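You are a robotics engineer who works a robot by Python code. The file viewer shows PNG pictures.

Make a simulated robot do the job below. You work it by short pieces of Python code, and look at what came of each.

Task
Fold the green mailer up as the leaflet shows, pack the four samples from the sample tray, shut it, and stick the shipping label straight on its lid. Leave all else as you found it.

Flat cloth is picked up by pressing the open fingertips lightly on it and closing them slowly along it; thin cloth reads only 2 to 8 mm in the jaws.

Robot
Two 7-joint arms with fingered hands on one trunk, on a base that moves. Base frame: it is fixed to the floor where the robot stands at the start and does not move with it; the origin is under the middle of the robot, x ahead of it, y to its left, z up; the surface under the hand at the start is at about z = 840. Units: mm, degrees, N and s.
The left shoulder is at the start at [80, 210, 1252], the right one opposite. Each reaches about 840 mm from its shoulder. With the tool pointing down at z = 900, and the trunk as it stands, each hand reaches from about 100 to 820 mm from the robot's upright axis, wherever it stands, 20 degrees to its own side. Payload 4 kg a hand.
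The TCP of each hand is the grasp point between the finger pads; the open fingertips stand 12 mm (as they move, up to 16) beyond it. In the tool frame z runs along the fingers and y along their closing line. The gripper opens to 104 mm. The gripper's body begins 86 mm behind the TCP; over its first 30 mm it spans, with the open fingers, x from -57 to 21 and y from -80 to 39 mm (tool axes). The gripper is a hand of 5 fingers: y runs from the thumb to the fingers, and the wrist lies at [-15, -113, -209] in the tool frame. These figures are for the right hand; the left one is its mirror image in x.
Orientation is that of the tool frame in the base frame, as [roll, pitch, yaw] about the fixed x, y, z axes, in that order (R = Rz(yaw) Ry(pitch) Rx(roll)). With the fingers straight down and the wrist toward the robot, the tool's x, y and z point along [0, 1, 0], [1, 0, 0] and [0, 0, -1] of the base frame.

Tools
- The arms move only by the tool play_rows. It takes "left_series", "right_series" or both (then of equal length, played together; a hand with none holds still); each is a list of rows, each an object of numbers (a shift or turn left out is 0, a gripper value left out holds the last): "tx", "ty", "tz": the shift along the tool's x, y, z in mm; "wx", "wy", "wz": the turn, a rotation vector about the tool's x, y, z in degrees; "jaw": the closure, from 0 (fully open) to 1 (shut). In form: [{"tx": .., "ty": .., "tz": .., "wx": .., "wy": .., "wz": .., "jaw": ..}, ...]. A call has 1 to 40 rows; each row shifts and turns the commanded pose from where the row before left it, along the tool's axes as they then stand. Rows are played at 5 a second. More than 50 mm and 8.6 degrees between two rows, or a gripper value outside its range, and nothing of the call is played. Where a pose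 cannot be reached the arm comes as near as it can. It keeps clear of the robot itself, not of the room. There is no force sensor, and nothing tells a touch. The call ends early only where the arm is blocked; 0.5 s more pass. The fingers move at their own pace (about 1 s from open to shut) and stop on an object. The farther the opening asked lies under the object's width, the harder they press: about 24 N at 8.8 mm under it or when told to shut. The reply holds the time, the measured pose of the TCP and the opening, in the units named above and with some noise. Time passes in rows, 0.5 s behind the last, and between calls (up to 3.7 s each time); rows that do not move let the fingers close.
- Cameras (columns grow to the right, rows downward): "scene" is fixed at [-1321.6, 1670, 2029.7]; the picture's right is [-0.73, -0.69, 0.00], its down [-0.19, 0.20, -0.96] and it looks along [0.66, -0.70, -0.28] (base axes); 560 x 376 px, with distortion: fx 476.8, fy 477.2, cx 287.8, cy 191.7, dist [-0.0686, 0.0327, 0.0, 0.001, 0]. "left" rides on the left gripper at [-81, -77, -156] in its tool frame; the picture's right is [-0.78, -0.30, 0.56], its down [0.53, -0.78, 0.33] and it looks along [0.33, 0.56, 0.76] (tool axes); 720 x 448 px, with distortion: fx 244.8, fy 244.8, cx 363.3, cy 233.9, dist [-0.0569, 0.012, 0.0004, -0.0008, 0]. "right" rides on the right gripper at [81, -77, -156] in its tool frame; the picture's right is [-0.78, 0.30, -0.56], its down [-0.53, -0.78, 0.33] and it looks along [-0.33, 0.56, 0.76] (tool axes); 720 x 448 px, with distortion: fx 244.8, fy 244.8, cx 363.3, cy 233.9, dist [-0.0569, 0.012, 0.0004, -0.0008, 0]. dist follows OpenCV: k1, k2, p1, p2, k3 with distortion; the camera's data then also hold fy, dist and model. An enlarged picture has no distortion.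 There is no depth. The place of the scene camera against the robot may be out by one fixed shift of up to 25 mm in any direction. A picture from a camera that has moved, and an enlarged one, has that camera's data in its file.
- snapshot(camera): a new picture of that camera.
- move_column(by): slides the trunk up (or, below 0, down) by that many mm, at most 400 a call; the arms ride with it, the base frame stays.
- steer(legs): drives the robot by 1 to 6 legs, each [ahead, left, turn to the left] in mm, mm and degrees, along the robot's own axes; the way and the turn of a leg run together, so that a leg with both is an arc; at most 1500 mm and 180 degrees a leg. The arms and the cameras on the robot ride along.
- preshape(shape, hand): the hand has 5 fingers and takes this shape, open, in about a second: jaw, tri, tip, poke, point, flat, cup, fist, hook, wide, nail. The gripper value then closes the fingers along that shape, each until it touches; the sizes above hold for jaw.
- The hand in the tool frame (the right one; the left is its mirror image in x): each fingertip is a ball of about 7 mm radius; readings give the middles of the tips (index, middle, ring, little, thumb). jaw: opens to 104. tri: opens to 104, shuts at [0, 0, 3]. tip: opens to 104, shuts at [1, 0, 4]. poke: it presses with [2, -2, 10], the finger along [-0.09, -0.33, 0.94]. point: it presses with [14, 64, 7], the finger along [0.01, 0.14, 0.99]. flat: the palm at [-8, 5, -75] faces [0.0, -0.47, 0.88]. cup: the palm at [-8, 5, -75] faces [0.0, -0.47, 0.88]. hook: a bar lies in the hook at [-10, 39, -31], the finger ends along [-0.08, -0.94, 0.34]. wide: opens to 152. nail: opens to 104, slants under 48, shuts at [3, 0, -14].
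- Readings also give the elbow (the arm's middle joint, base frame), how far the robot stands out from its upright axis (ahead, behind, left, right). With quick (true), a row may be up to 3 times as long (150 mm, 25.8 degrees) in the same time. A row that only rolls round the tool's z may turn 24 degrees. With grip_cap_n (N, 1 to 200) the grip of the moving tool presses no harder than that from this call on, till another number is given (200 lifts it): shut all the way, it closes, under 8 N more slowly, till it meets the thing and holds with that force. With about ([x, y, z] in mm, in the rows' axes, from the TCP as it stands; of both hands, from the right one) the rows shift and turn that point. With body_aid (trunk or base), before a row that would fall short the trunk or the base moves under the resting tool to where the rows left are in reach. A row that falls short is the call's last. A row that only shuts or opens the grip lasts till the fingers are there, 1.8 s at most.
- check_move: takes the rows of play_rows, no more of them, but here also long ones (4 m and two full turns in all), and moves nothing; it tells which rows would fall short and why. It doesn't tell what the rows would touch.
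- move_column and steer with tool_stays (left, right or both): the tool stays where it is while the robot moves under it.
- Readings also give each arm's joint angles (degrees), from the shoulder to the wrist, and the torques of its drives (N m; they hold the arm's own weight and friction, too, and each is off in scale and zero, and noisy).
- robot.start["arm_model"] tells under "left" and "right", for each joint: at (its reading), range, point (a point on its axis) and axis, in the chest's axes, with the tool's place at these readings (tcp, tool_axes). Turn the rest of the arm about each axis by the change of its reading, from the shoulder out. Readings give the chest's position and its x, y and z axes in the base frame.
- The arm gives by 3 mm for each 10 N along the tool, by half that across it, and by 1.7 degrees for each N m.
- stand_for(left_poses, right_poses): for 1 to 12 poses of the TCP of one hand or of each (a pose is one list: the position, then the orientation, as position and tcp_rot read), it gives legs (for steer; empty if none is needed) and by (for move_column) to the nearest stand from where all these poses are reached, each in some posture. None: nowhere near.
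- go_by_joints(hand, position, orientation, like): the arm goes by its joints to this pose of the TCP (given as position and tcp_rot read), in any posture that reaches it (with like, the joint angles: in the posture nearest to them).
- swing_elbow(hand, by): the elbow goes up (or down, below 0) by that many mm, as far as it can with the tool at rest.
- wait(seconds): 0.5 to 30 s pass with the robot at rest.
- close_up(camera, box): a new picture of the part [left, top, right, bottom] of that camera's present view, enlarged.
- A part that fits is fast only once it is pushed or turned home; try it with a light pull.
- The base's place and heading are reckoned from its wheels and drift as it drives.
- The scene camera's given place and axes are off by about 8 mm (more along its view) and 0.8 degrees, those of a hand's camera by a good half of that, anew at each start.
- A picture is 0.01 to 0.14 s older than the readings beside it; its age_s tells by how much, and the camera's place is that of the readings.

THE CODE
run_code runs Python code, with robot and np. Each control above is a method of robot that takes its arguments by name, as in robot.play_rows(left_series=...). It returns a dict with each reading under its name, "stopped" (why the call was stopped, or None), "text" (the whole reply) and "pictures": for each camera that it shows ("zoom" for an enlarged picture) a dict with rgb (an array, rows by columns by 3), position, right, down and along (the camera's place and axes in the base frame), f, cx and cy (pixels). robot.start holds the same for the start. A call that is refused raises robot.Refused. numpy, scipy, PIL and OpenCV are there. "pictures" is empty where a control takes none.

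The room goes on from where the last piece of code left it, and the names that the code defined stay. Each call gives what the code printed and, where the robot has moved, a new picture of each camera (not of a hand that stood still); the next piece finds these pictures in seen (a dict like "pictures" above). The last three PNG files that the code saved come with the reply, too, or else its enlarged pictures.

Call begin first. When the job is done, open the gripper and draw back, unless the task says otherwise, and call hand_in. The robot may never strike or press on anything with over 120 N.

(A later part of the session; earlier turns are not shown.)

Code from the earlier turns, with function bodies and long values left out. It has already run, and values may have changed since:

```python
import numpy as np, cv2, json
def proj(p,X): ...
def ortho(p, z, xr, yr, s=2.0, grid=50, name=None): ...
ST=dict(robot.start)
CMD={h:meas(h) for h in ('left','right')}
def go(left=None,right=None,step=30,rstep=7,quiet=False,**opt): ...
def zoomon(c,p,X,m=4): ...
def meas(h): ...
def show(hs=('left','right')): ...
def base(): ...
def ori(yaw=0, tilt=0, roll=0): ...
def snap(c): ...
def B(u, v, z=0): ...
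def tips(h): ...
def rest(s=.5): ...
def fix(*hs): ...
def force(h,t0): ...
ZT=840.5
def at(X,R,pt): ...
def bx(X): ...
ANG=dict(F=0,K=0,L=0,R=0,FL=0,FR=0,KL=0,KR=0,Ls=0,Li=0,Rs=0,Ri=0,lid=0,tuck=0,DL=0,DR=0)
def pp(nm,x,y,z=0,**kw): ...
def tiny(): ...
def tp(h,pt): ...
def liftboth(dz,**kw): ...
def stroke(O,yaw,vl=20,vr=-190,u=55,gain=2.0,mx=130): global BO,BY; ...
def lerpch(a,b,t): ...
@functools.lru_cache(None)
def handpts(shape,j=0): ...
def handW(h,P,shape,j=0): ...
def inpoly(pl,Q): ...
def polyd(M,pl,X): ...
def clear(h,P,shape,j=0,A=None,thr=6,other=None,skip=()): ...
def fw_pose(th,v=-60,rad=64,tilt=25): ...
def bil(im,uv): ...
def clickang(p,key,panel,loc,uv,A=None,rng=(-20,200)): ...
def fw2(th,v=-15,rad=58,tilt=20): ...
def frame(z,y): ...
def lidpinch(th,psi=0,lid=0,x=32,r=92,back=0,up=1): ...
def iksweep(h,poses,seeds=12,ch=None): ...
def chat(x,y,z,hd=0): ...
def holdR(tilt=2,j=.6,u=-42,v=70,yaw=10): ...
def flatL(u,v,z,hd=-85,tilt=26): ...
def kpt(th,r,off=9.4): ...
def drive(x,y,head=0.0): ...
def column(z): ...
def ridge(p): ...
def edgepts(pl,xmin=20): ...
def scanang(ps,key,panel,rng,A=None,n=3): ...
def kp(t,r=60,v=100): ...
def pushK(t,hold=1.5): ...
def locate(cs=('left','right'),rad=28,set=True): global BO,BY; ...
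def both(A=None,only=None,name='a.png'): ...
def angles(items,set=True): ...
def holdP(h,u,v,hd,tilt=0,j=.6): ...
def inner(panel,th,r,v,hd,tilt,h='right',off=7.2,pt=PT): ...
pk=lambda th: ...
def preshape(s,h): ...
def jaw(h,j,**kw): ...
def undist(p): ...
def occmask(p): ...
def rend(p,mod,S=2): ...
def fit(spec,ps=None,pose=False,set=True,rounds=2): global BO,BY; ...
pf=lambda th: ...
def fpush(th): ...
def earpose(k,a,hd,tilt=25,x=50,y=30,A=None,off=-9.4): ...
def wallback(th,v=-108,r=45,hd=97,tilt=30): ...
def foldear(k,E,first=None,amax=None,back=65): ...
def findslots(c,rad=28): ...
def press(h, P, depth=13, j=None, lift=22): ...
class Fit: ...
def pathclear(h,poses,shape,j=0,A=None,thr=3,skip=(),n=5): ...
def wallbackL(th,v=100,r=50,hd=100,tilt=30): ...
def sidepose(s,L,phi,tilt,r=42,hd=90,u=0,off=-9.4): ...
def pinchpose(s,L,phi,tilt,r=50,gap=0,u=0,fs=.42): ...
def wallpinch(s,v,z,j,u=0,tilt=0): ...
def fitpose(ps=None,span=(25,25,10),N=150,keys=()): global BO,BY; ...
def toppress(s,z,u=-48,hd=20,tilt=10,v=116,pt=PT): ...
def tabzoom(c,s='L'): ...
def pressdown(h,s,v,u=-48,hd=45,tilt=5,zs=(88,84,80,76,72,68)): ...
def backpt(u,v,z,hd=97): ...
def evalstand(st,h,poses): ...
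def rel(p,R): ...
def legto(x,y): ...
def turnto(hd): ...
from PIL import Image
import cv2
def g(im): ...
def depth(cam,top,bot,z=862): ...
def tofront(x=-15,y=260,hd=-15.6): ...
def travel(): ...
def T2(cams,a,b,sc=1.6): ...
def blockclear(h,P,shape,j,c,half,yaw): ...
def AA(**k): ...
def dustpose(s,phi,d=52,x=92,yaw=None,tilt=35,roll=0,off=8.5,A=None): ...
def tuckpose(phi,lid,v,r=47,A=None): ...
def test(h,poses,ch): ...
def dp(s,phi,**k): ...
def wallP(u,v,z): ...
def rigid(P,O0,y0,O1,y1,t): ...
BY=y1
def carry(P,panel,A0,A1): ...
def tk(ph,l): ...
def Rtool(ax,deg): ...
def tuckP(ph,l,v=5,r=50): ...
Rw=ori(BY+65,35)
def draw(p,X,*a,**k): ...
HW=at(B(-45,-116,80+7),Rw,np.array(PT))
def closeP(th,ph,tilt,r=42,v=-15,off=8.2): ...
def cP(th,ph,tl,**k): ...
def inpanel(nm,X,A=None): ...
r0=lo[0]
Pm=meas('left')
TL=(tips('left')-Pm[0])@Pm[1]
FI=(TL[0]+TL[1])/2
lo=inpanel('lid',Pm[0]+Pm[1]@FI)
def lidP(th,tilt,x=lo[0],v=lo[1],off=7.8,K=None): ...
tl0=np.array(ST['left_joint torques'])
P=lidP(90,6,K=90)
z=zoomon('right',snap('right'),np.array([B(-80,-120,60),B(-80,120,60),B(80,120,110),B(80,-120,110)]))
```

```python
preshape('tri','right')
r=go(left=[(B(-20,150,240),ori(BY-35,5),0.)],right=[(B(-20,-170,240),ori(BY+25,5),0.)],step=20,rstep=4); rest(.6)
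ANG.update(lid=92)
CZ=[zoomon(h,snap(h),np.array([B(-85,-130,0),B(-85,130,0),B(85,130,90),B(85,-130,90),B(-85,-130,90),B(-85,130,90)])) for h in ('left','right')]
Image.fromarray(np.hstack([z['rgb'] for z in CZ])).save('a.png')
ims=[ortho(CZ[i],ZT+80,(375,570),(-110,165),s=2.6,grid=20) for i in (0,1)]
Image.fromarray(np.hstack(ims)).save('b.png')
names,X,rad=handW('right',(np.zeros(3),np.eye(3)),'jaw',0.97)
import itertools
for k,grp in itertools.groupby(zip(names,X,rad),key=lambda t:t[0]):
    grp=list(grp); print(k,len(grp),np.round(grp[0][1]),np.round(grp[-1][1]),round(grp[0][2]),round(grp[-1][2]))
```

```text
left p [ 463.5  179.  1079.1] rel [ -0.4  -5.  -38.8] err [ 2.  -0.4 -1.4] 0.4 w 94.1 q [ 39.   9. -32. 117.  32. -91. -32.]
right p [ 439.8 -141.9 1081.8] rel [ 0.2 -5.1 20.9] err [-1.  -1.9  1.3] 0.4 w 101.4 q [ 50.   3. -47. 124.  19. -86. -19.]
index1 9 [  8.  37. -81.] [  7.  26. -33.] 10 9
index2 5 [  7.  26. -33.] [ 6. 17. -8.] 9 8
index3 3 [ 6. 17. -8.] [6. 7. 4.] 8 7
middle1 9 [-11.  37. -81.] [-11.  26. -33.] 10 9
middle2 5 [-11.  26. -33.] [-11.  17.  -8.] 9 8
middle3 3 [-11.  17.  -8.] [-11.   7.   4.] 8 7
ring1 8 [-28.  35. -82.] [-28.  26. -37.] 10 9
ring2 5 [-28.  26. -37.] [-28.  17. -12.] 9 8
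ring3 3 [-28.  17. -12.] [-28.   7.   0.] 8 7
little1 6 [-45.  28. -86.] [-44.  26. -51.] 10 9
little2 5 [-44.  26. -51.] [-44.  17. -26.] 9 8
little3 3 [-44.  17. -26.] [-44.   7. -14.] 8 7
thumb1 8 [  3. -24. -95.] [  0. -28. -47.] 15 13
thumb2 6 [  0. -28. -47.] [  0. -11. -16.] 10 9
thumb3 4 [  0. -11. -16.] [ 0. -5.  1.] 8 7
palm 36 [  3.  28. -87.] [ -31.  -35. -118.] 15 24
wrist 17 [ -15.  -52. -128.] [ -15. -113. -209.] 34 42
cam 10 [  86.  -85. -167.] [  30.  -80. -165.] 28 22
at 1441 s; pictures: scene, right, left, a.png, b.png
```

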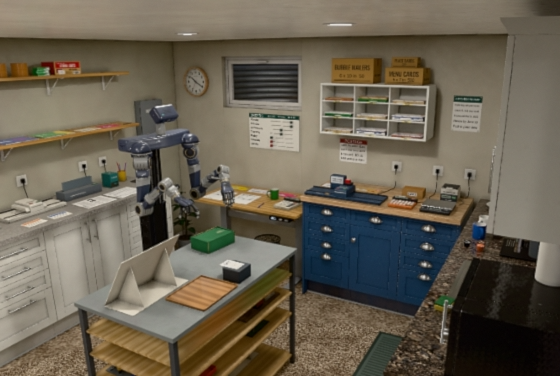

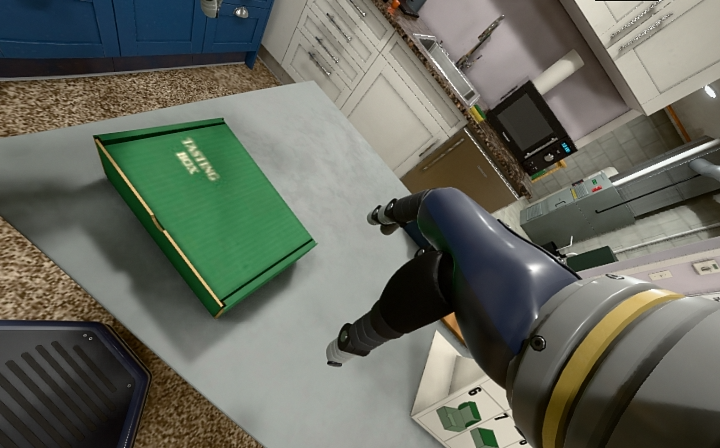

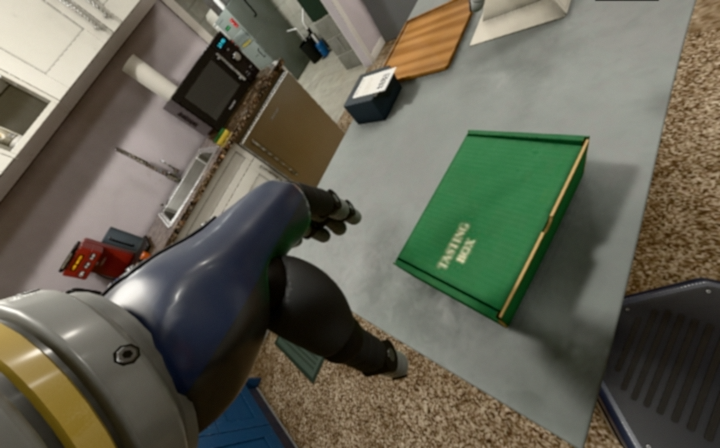

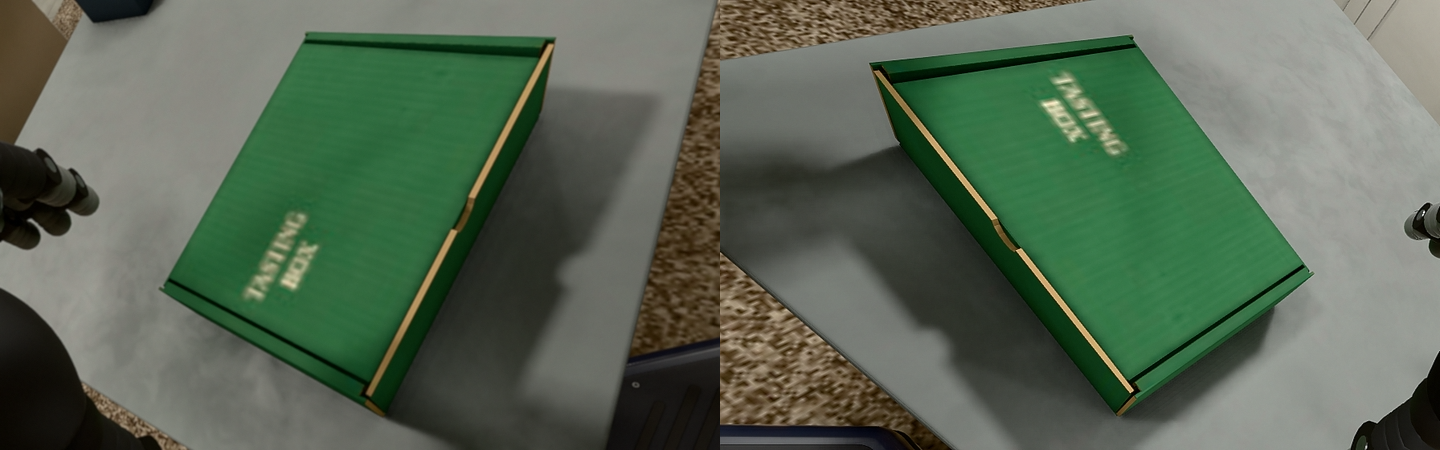

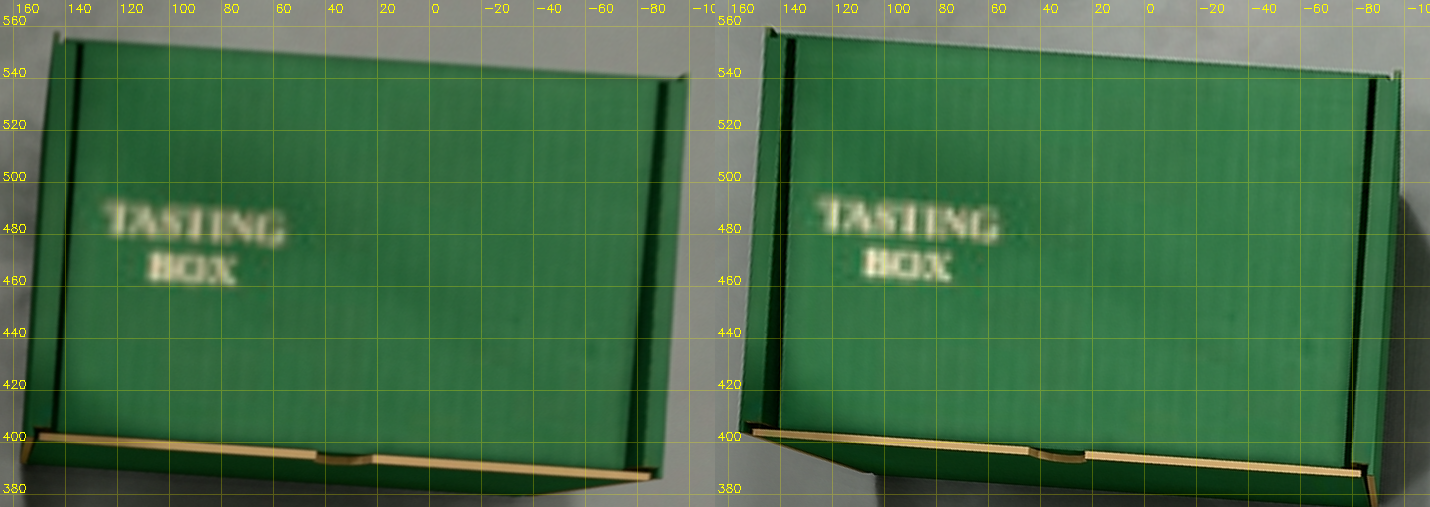

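```python
drive(32,-95,0); column(1250)
r=go(left=[(np.array([640,-60,1060.]),ori(-35,10))],right=[(np.array([620,-330,1040.]),ori(15,30),0.7)],step=20,rstep=4); rest(.6)
print(ST['right_elbow'], base())
Pm=meas('right'); TR=(tips('right')-Pm[0])@Pm[1]; print(TR)
Qd=np.array([[750,-370,840],[950,-370,840],[950,-200,840],[750,-200,930.],[950,-200,930],[750,-370,930]])
DZ=[zoomon(h,snap(h),Qd) for h in ('left','right')]
for i,n in enumerate('ab'): Image.fromarray(cv2.resize(DZ[i]['rgb'],None,fx=1.6,fy=1.6,interpolation=cv2.INTER_CUBIC)).save(n+'.png')
```

```text
None (array([ 30. , -90.5]), 0.09999999999999432)
left p [ 641.5  -61.2 1060.1] rel [  0.1  -9.9 -35.2] err [ 1.5 -1.2  0.1] 0.2 w 94.1 q [  9.  53. -31.  83.  34. -80.  -4.]
right p [ 620.2 -330.4 1038.3] rel [ -0.  -29.9  14.8] err [ 0.2 -0.4 -1.7] 0.2 w 32.4 q [ 46.  28. -36. 104.  37. -60. -15.]
[1140.3, 433.5, 977.9] (array([ 30.1, -90.4]), 0.09999999999999432)
[[  9.2  22.5   4. ]
 [ -8.7  22.8   3.9]
 [-24.9  -6.4 -54.7]
 [-36.4  -8.3 -61.9]
 [  0.3 -22.7   2.6]]
at 1452 s; pictures: scene, right, left, a.png, b.png
```

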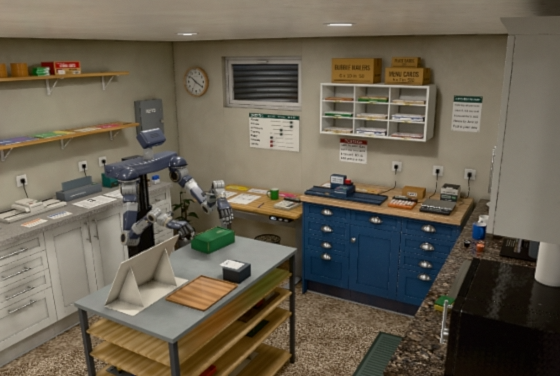

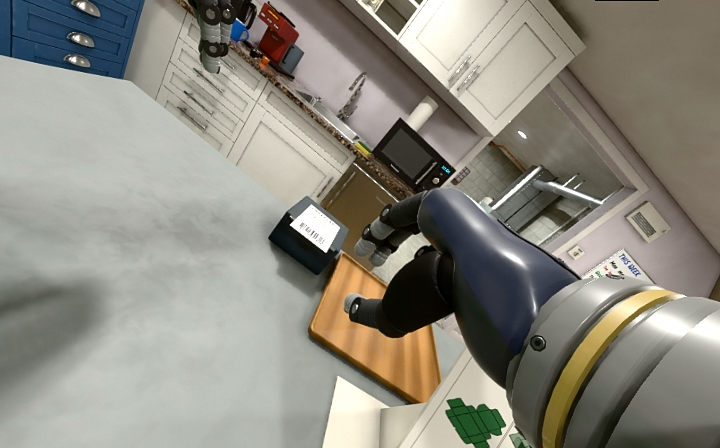

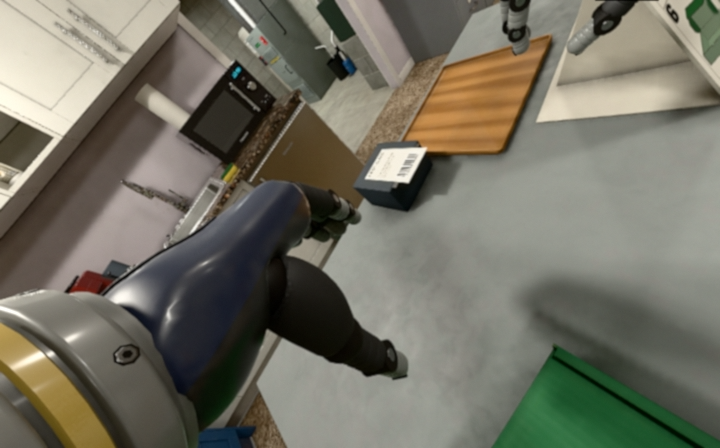

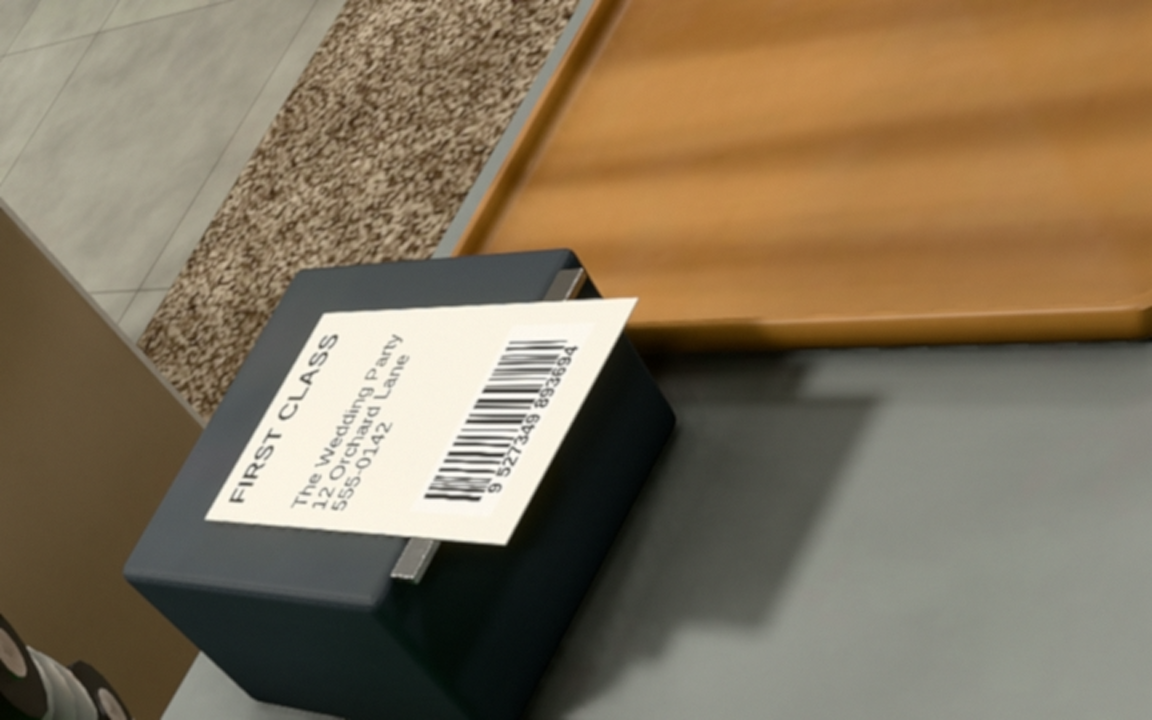

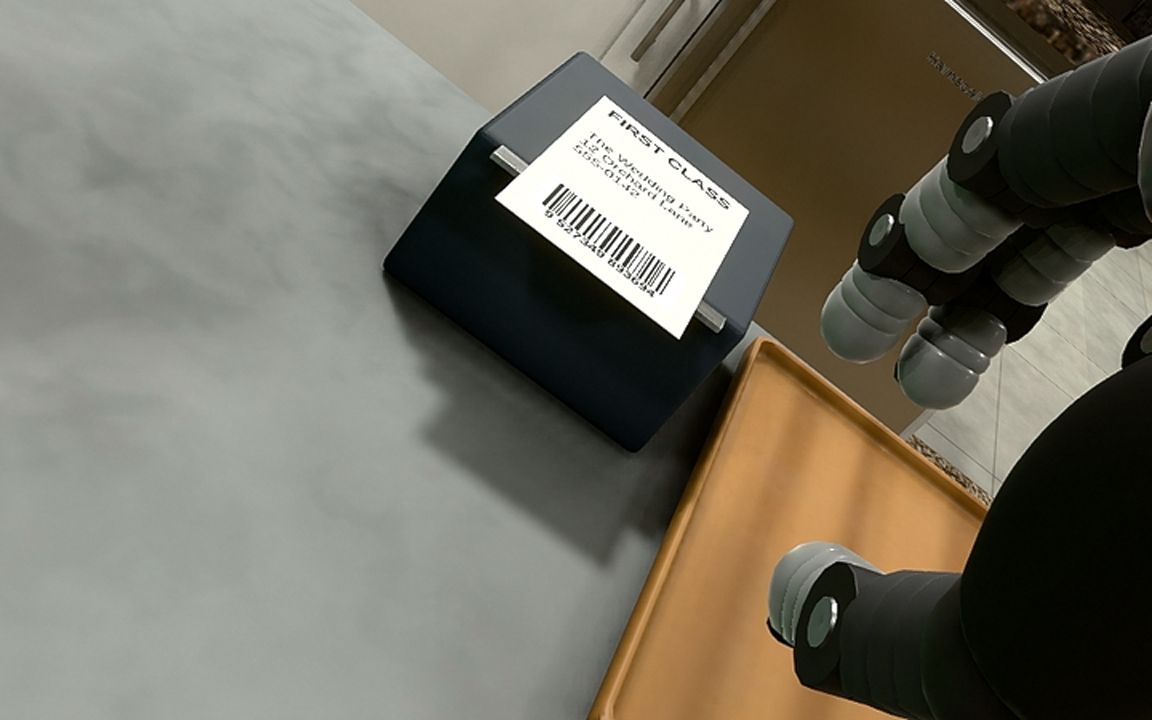

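```python
pairs={'FR':((638,298),(680,339)),'FL':((506,544),(496,198)),'BL':((205,519),(604,96)),'BR':((324,313),(749,211)),'barL':((415,581),(490,155)),'barR':((585,270),(718,331))}
LB={}
for k,(a,b) in pairs.items():
    t=T2(DZ,a,b); LB[k]=t[0]; print(k,t)
fe=(LB['FR']+LB['FL'])/2; be=(LB['BR']+LB['BL'])/2; ld=(be-fe)/np.linalg.norm(be-fe); lyaw=np.degrees(np.arctan2(ld[1],ld[0])); print(fe,ld,lyaw,np.linalg.norm(be-fe))
for tilt in (55,60,64,68):
    R=ori(lyaw,tilt); P=at(fe+ld*12,R,np.array([0,0,3.3]))
    print(tilt,P[0],P[0]+R@np.array([-15,-113,-209.]),test('right',[(P[0]-ld*50,R),P],None),clear('right',P,'jaw',0.7,thr=40))
```

```text
FR (array([ 812.5, -306.3,  914.6]), [0.6, 0.6])
FL (array([ 806.1, -230. ,  914.8]), [0.6, 0.6])
BL (array([ 920.1, -221. ,  914.9]), [0.5, 0.5])
BR (array([ 925.8, -297.1,  915.3]), [0.6, 0.6])
barL (array([ 829.2, -215.9,  912.5]), [0.2, 0.2])
barR (array([ 836.5, -315.8,  913.1]), [0.1, 0.1])
[ 809.3 -268.1  914.7] [1.  0.1 0. ] 4.559103889855476 114.04162419550784
55 [ 818.5 -267.4  916.6] [ 584.5 -301.1  943.9] [(array([ 15.,  30., -28.,  53.,  25.,  13., -12.]), 0.0), (array([ 10.,  41., -29.,  35.,  27.,  19.,  -7.]), 0.0)] 
60 [ 818.4 -267.4  916.4] [ 582.8 -301.2  923. ] [(array([ 21.,  32., -43.,  48.,  38.,  24., -16.]), 0.0), (array([ 12.,  44., -44.,  29.,  41.,  30.,  -9.]), 0.0)] 
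64 [ 818.3 -267.4  916.2] [ 582.8 -301.2  906.2] [(array([ 23.,  35., -54.,  44.,  47.,  33., -16.]), 0.0), (array([ 11.,  47., -54.,  22.,  49.,  40.,  -7.]), 0.0)] TABLE:wrist:24
68 [ 818.2 -267.4  916. ] [ 584.  -301.1  889.5] [(array([ 23.,  38., -63.,  38.,  53.,  43., -14.]), 0.0), (array([  7.,  49., -61.,  13.,  56.,  49.,  -2.]), 0.2)] TABLE:wrist:7
at 1452 s; pictures: none, as the robot has not moved
```

```python
column(1215)
Rl=ori(lyaw,61); PL=at(fe+ld*12,Rl,np.array([0,0,3.3]))
r=go(right=[(PL[0]-ld*110+[0,0,50],ori(lyaw+3,48),0.68),(PL[0]-ld*45,Rl)],step=15,rstep=3); print(r['bad'],ST['right_elbow']); rest(.5); fix('right')
r=go(left=[(np.array([720,-90,990.]),ori(-40,15))],step=15,rstep=4); rest(.6)
print(tips('right'))
Qd=np.array([[740,-330,880],[930,-330,880],[930,-210,880],[740,-210,950.],[930,-210,950],[740,-330,950]])
DZ=[zoomon(h,snap(h),Qd) for h in ('left','right')]
for i,n in enumerate('ab'): Image.fromarray(cv2.resize(DZ[i]['rgb'],None,fx=1.6,fy=1.6,interpolation=cv2.INTER_CUBIC)).save(n+'.png')
for i in (0,1): print(((proj(DZ[i],np.array([LB[k] for k in ('FR','FL','BL','BR')]+[tips('right')[0],tips('right')[4]]))+.5)*1.6-.5).round())
```

```text
right p [ 772.7 -271.8  916. ] rel [  0.2 -60.9   4.7] err [-0.8 -0.8 -0.1] 0.4 w 34.1 q [ 14.  30. -24.  54.  16.  17.  -4.]
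False [1106.6, 365.1, 945.8]
left p [721.5 -88.2 987.7] rel [ -0.1 -14.9 -39.5] err [ 1.5  1.8 -2.3] 0.5 w 94.1 q [  3.  58. -29.  59.  41. -61. -18.]
[[ 789.5 -260.5  935.1]
 [ 791.6 -279.1  935.8]
 [ 726.7 -299.6  938.2]
 [ 720.3 -311.6  940.1]
 [ 767.2 -271.8  894.6]]
[[668. 314.]
 [532. 580.]
 [193. 588.]
 [318. 375.]
 [618. 399.]
 [816. 490.]]
[[611. 384.]
 [365. 229.]
 [311. 185.]
 [487. 295.]
 [537. 231.]
 [504. 441.]]
at 1464 s; pictures: scene, right, left, a.png, b.png
```

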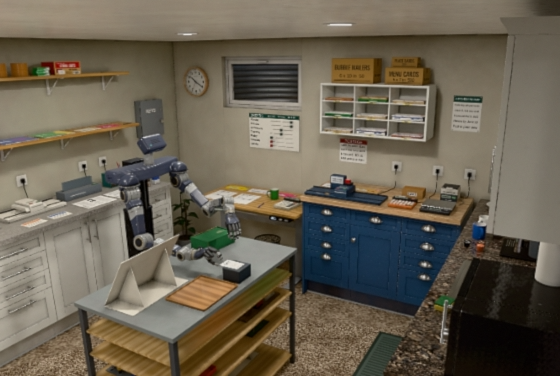

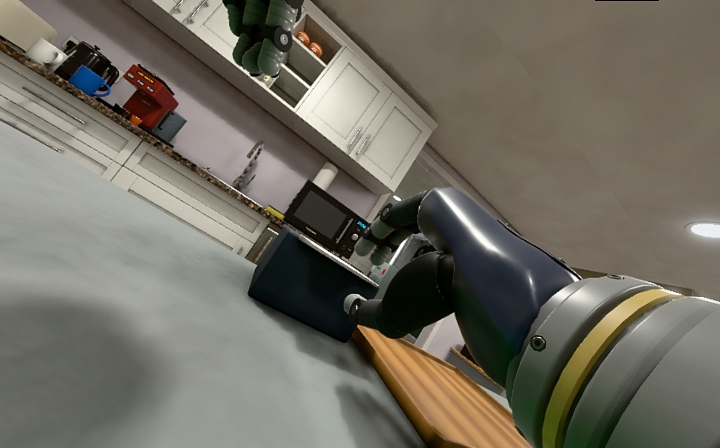

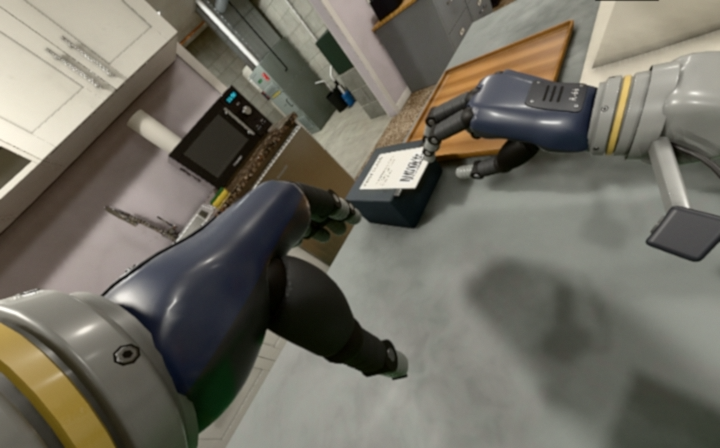

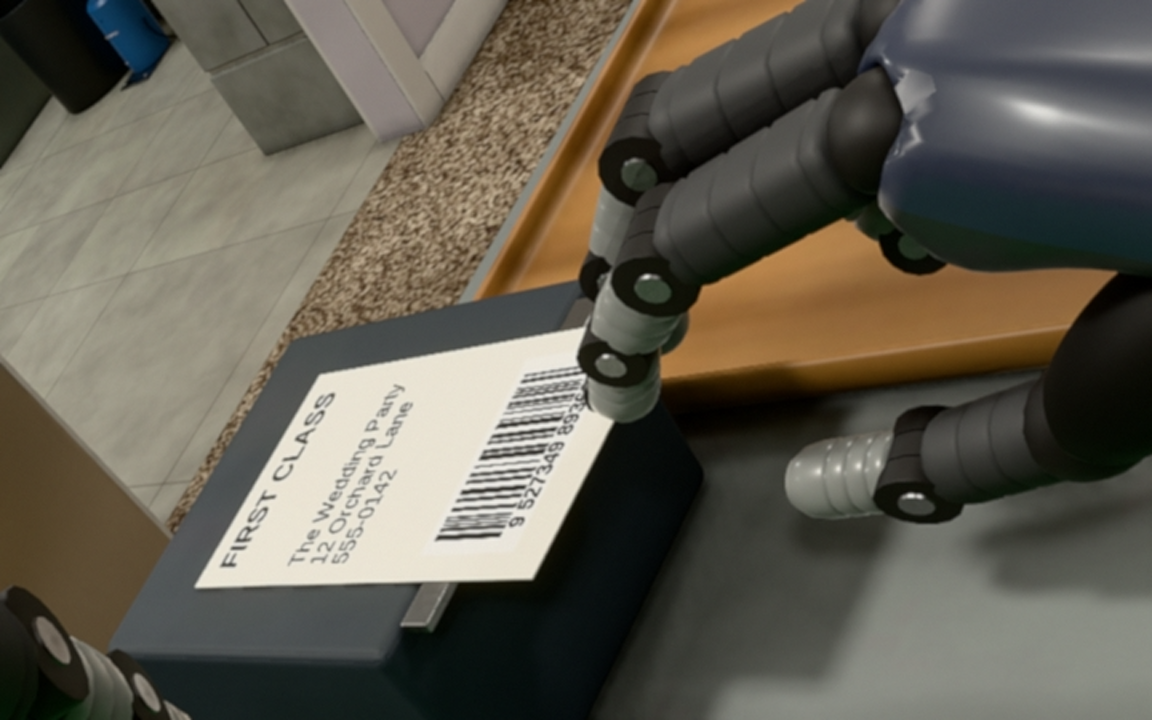

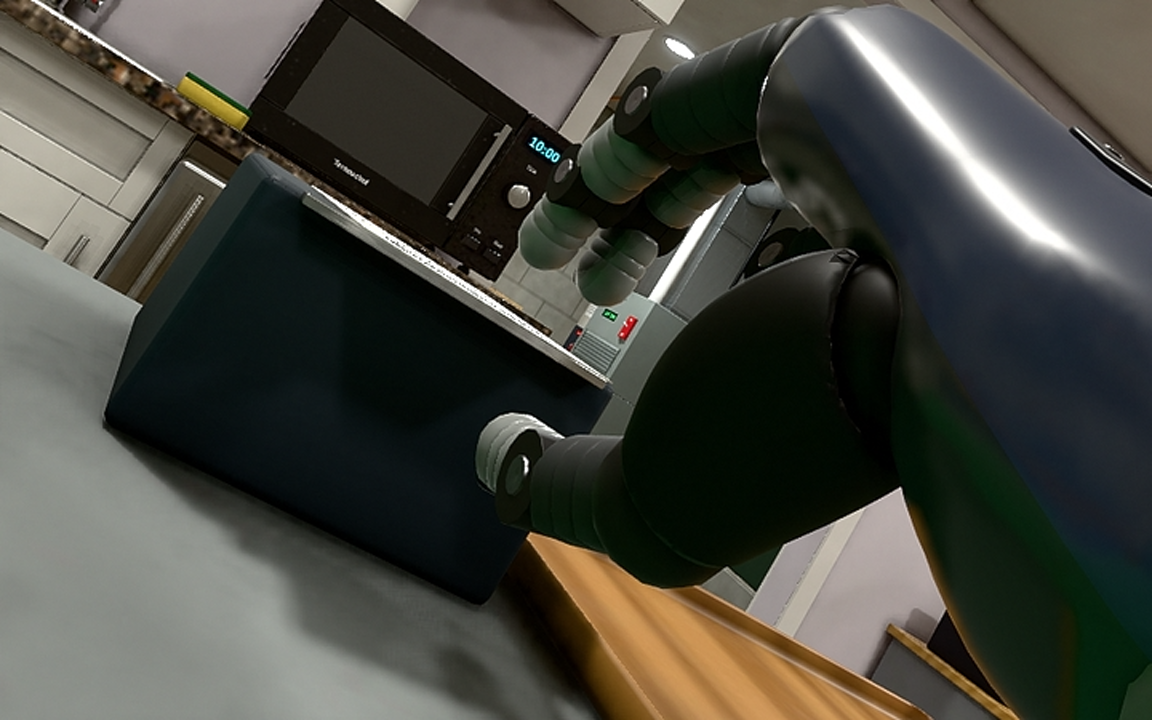

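```python
r=go(right=[PL],step=6); rest(.5); fix('right'); jaw('right',0.8,grip_cap_n=12); rest(.5); print(tips('right'), (tips('right')[[0,1,4]]-fe)@ld)
def looklab(pts=None,sc=1.0):
    Q=np.array([[770,-320,890],[930,-320,890],[930,-215,890],[770,-215,945.],[930,-215,945],[770,-320,945]]) if pts is None else pts
    Z=[zoomon(h,snap(h),Q) for h in ('left','right')]
    for i,n in enumerate('ab'): Image.fromarray(cv2.resize(Z[i]['rgb'],None,fx=1.6,fy=1.6,interpolation=cv2.INTER_CUBIC)).save(n+'.png')
    return Z
DZ=looklab()
```

```text
right p [ 819.7 -267.3  916.8] rel [ -0.4 -61.1   4.8] err [1.4 0.1 0.5] 0.3 w 34.1 q [  8.  40. -22.  38.  18.  22.  -3.]
[[ 830.  -258.1  930. ]
 [ 832.2 -275.3  930.8]
 [ 768.8 -296.4  936.6]
 [ 762.8 -307.8  939.1]
 [ 812.1 -267.8  899.4]] [21.5 22.3  2.8]
at 1472 s; pictures: scene, right, a.png, b.png
```

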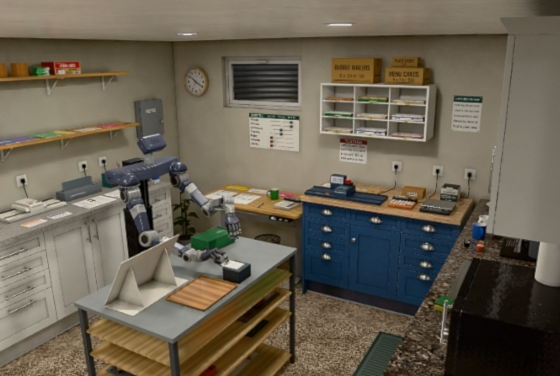

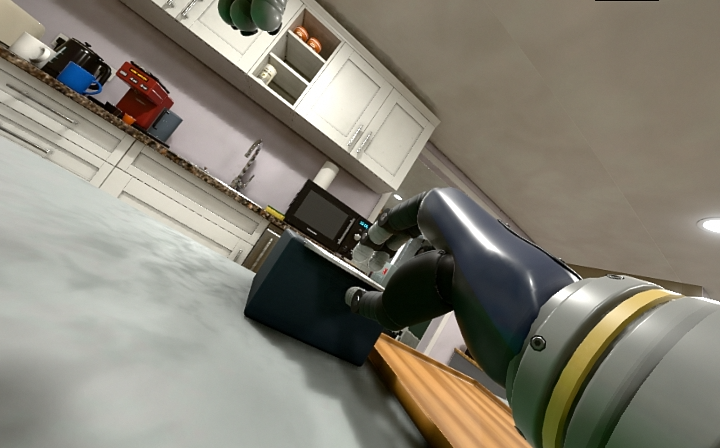

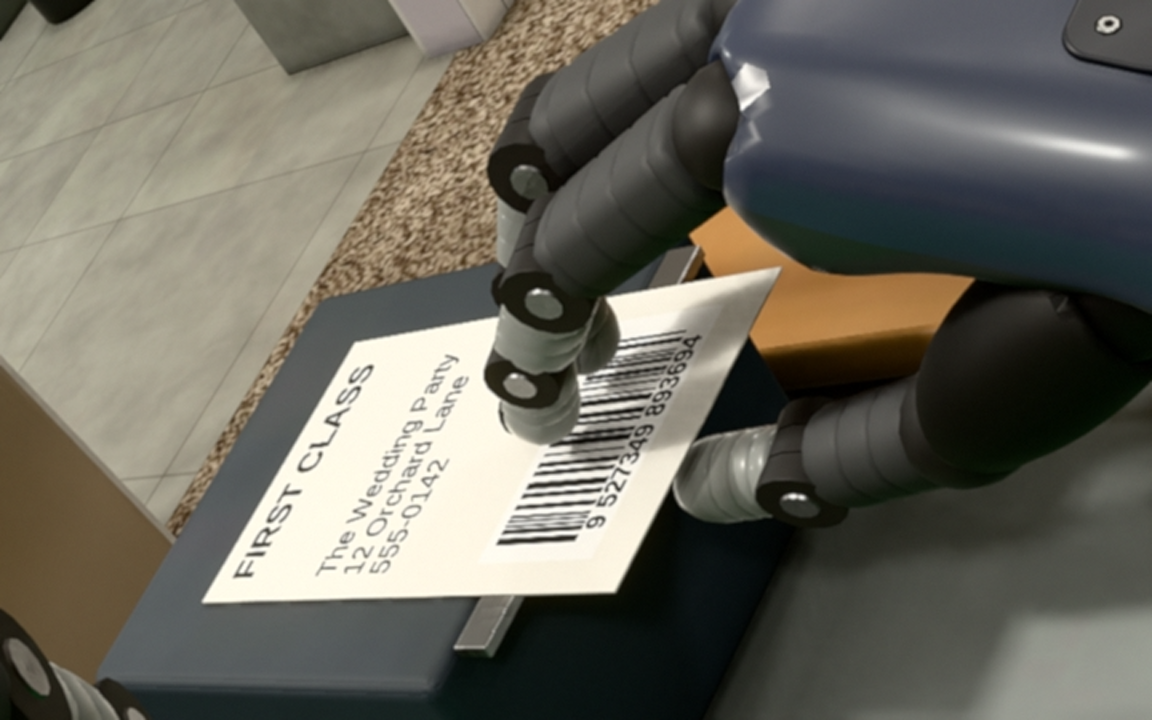

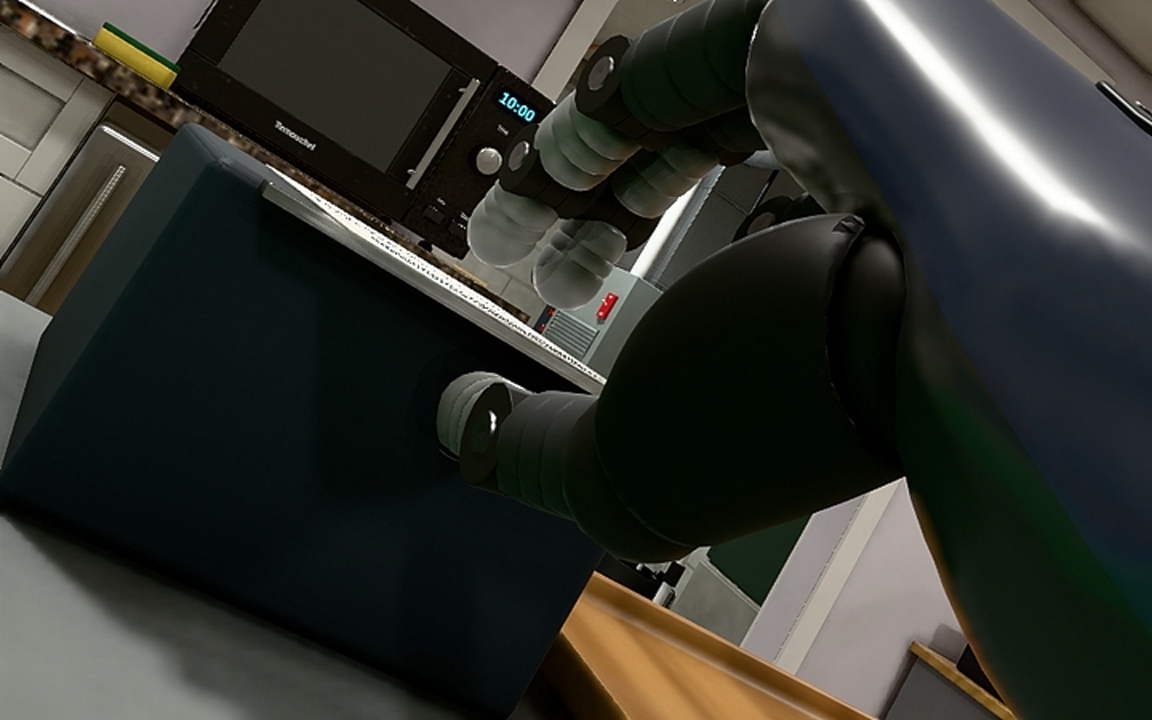

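```python
r=go(right=[(PL[0]+ld*3,Rl)],step=3); jaw('right',0.9); rest(.5); jaw('right',1.0,grip_cap_n=12); rest(.8); show(); print(tips('right'), (tips('right')[[0,1,4]]-fe)@ld)
DZ=looklab()
```

```text
right p [ 822.5 -267.6  915.8] rel [  0.8 -61.2   3.6] err [ 1.2 -0.4 -0.5] 0.5 w 19.0 q [  8.  41. -22.  36.  18.  23.  -3.]
left p [721.4 -87.9 987.4] rel [ -0.1 -14.9 -39.5] err [ 1.4  2.1 -2.6] 0.5 w 94.1 q [  3.  58. -29.  59.  41. -61. -18.]
right p [ 822.3 -266.   917.7] rel [  0.6 -62.    3.9] err [1.  1.2 1.4] 1.0 w 1.0 q [  8.  41. -22.  36.  18.  24.  -2.]
[[ 828.4 -256.8  923.4]
 [ 831.6 -275.1  923.3]
 [ 765.3 -295.8  942.2]
 [ 762.7 -307.5  944. ]
 [ 821.7 -265.7  912. ]] [20.  21.8 12.5]
at 1478 s; pictures: scene, right, a.png, b.png
```

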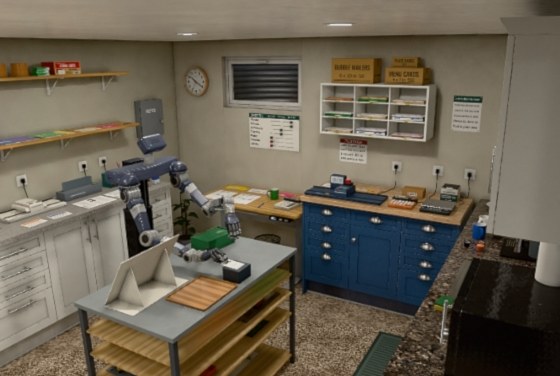

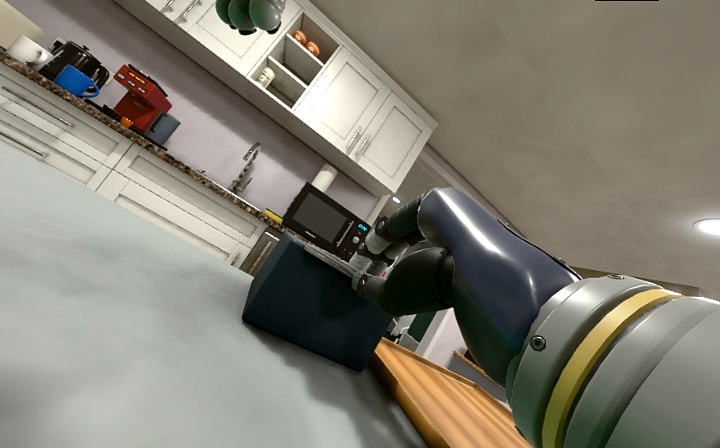

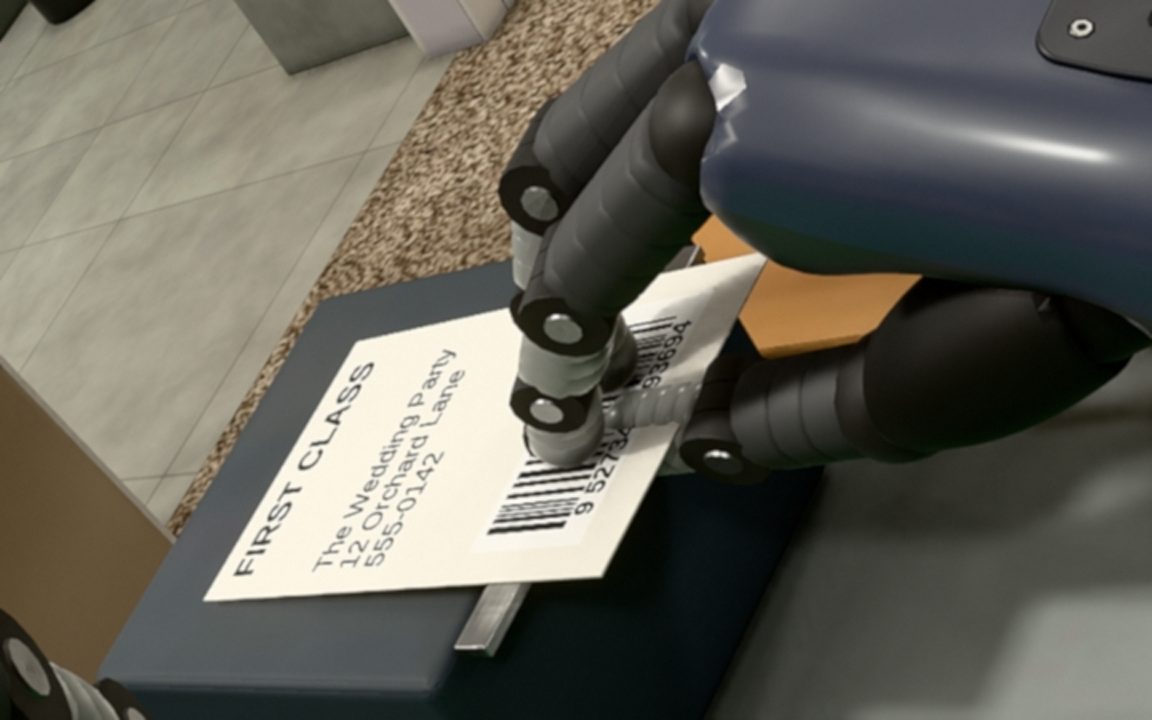

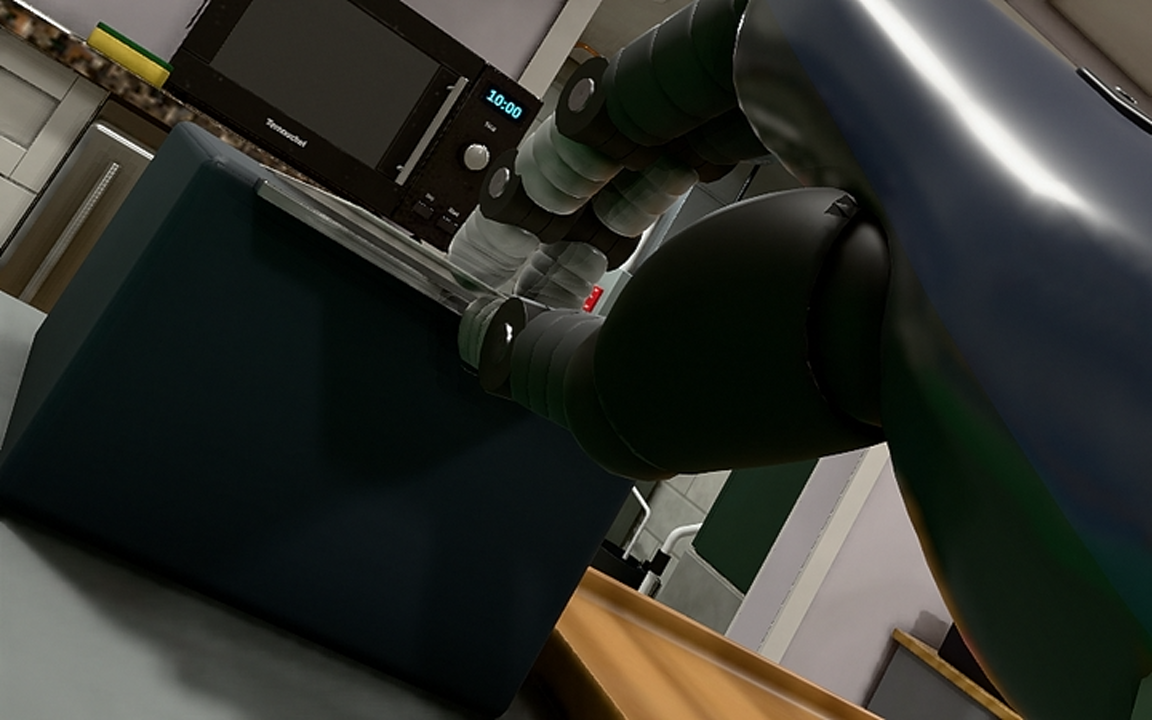

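```python
t0=np.array(ST['right_joint torques'])
r=go(right=[(PL[0]+ld*1+[0,0,12],Rl)],step=2); rest(.5); print(force('right',t0))
r=go(right=[(PL[0]-ld*4+[0,0,28],Rl)],step=2); rest(.5); print(force('right',t0))
DZ=looklab(np.array([[770,-320,890],[930,-320,890],[930,-215,890],[770,-215,965.],[930,-215,965],[770,-320,965]]))
```

```text
right p [ 819.9 -267.1  929.1] rel [  0.6 -61.4   3.8] err [0.5 0.2 0.8] 0.5 w 0.0 q [  8.  40. -21.  40.  18.  20.  -4.]
[-0.3  0.5  1.8]
right p [ 815.8 -268.7  943.8] rel [  0.6 -61.2   3.9] err [ 1.4 -0.9 -0.5] 0.4 w 0.0 q [  9.  38. -20.  46.  18.  16.  -5.]
[-0.3  0.3  2.9]
at 1486 s; pictures: scene, right, a.png, b.png
```

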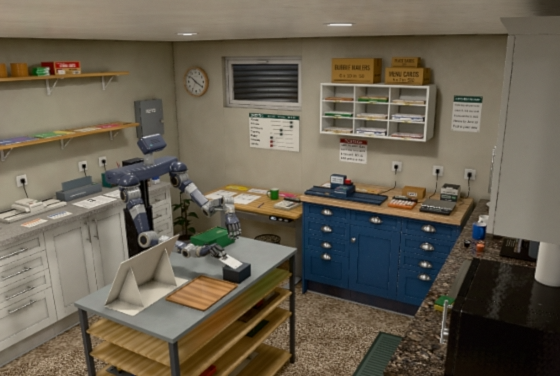

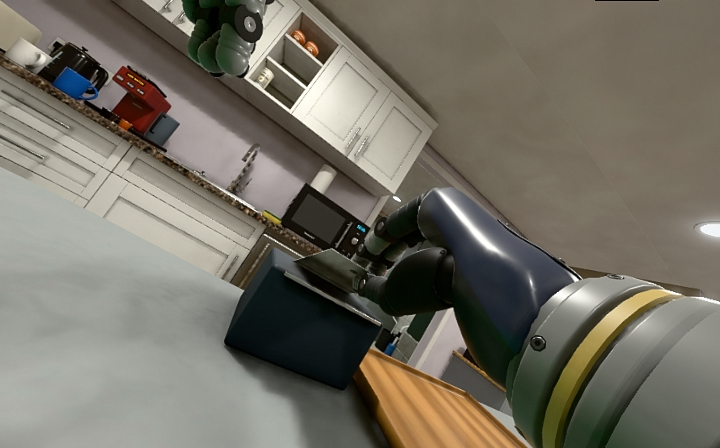

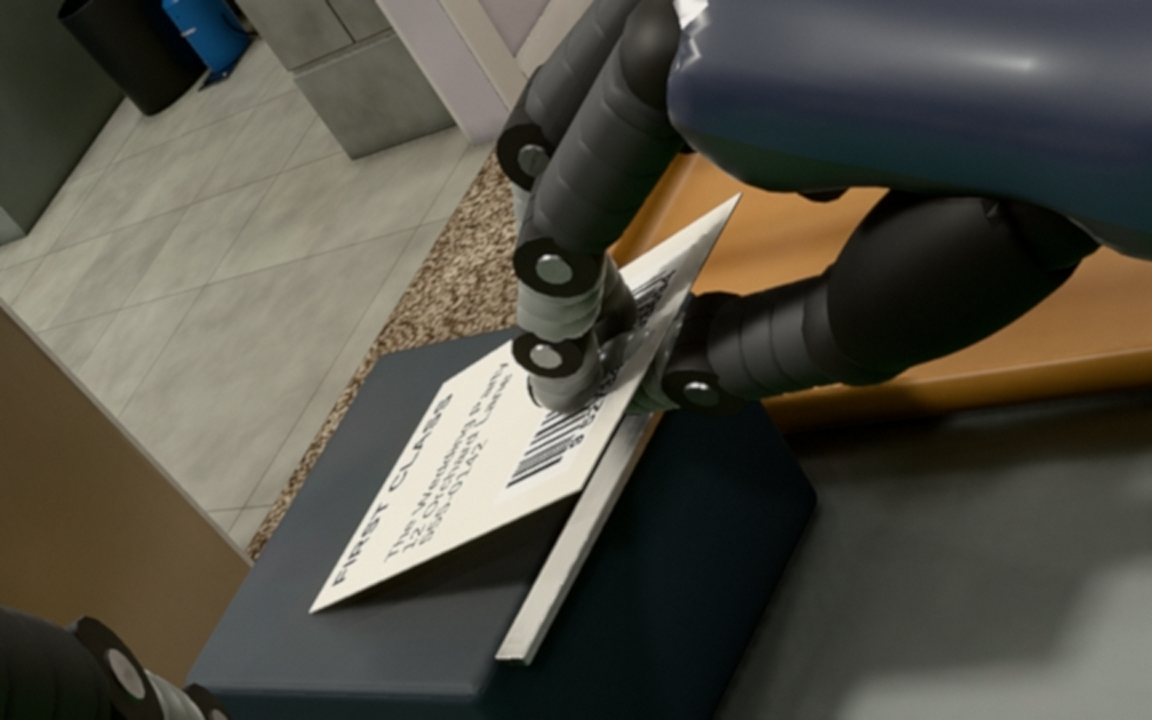

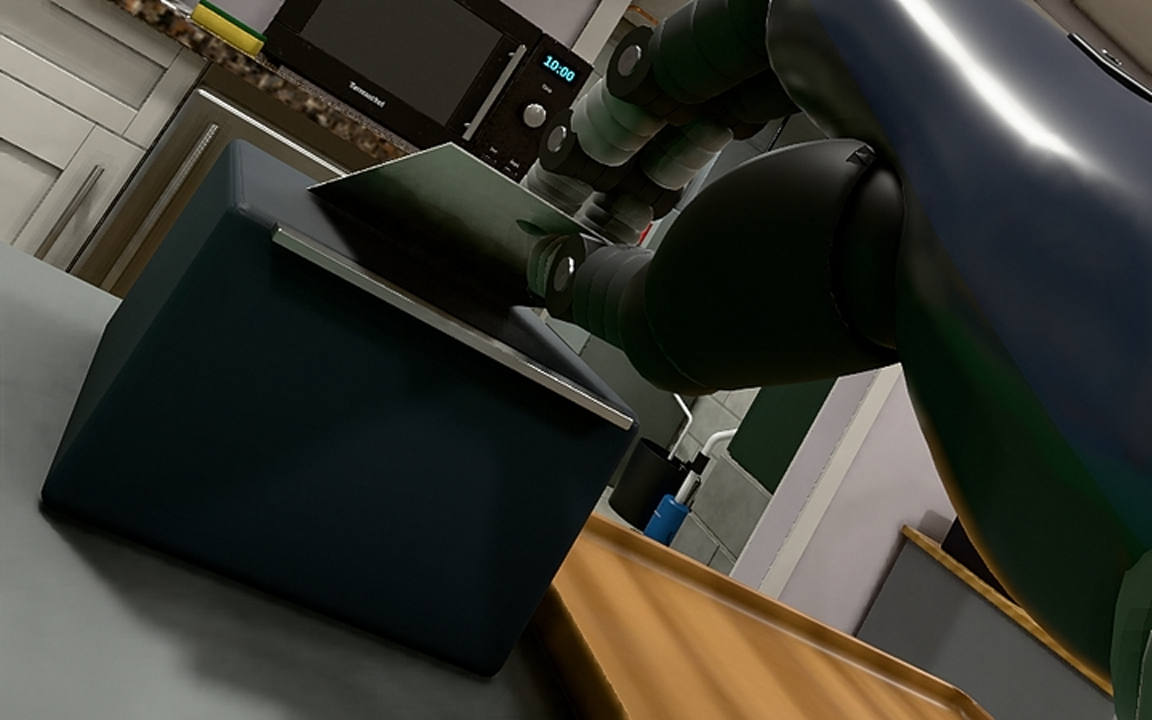

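```python
r=go(right=[(PL[0]-ld*8+[0,0,55],ori(lyaw,66)),(PL[0]-ld*30+[0,0,85],ori(lyaw,72)),(np.array([690,-265,1000.]),ori(lyaw,72))],step=6,rstep=2); rest(.8)
Pm=meas('right'); C=Pm[0]+Pm[1][:,2]*45
Q=np.array([C+[a,b,c] for a in (-75,75) for b in (-50,50) for c in (-35,35)])
DZ=looklab(Q); print(tips('right'))
```

```text
right p [ 692.9 -264.3 1000. ] rel [  1.3 -72.3   3.1] err [2.9 0.7 0. ] 0.5 w 0.0 q [ 19.  14. -24.  80.  10.  16.  -4.]
[[ 697.3 -255.9 1003.6]
 [ 698.5 -272.4 1003. ]
 [ 631.9 -294.7 1016. ]
 [ 627.9 -306.2 1016.4]
 [ 695.1 -265.3  994.5]]
at 1495 s; pictures: scene, right, a.png, b.png
```

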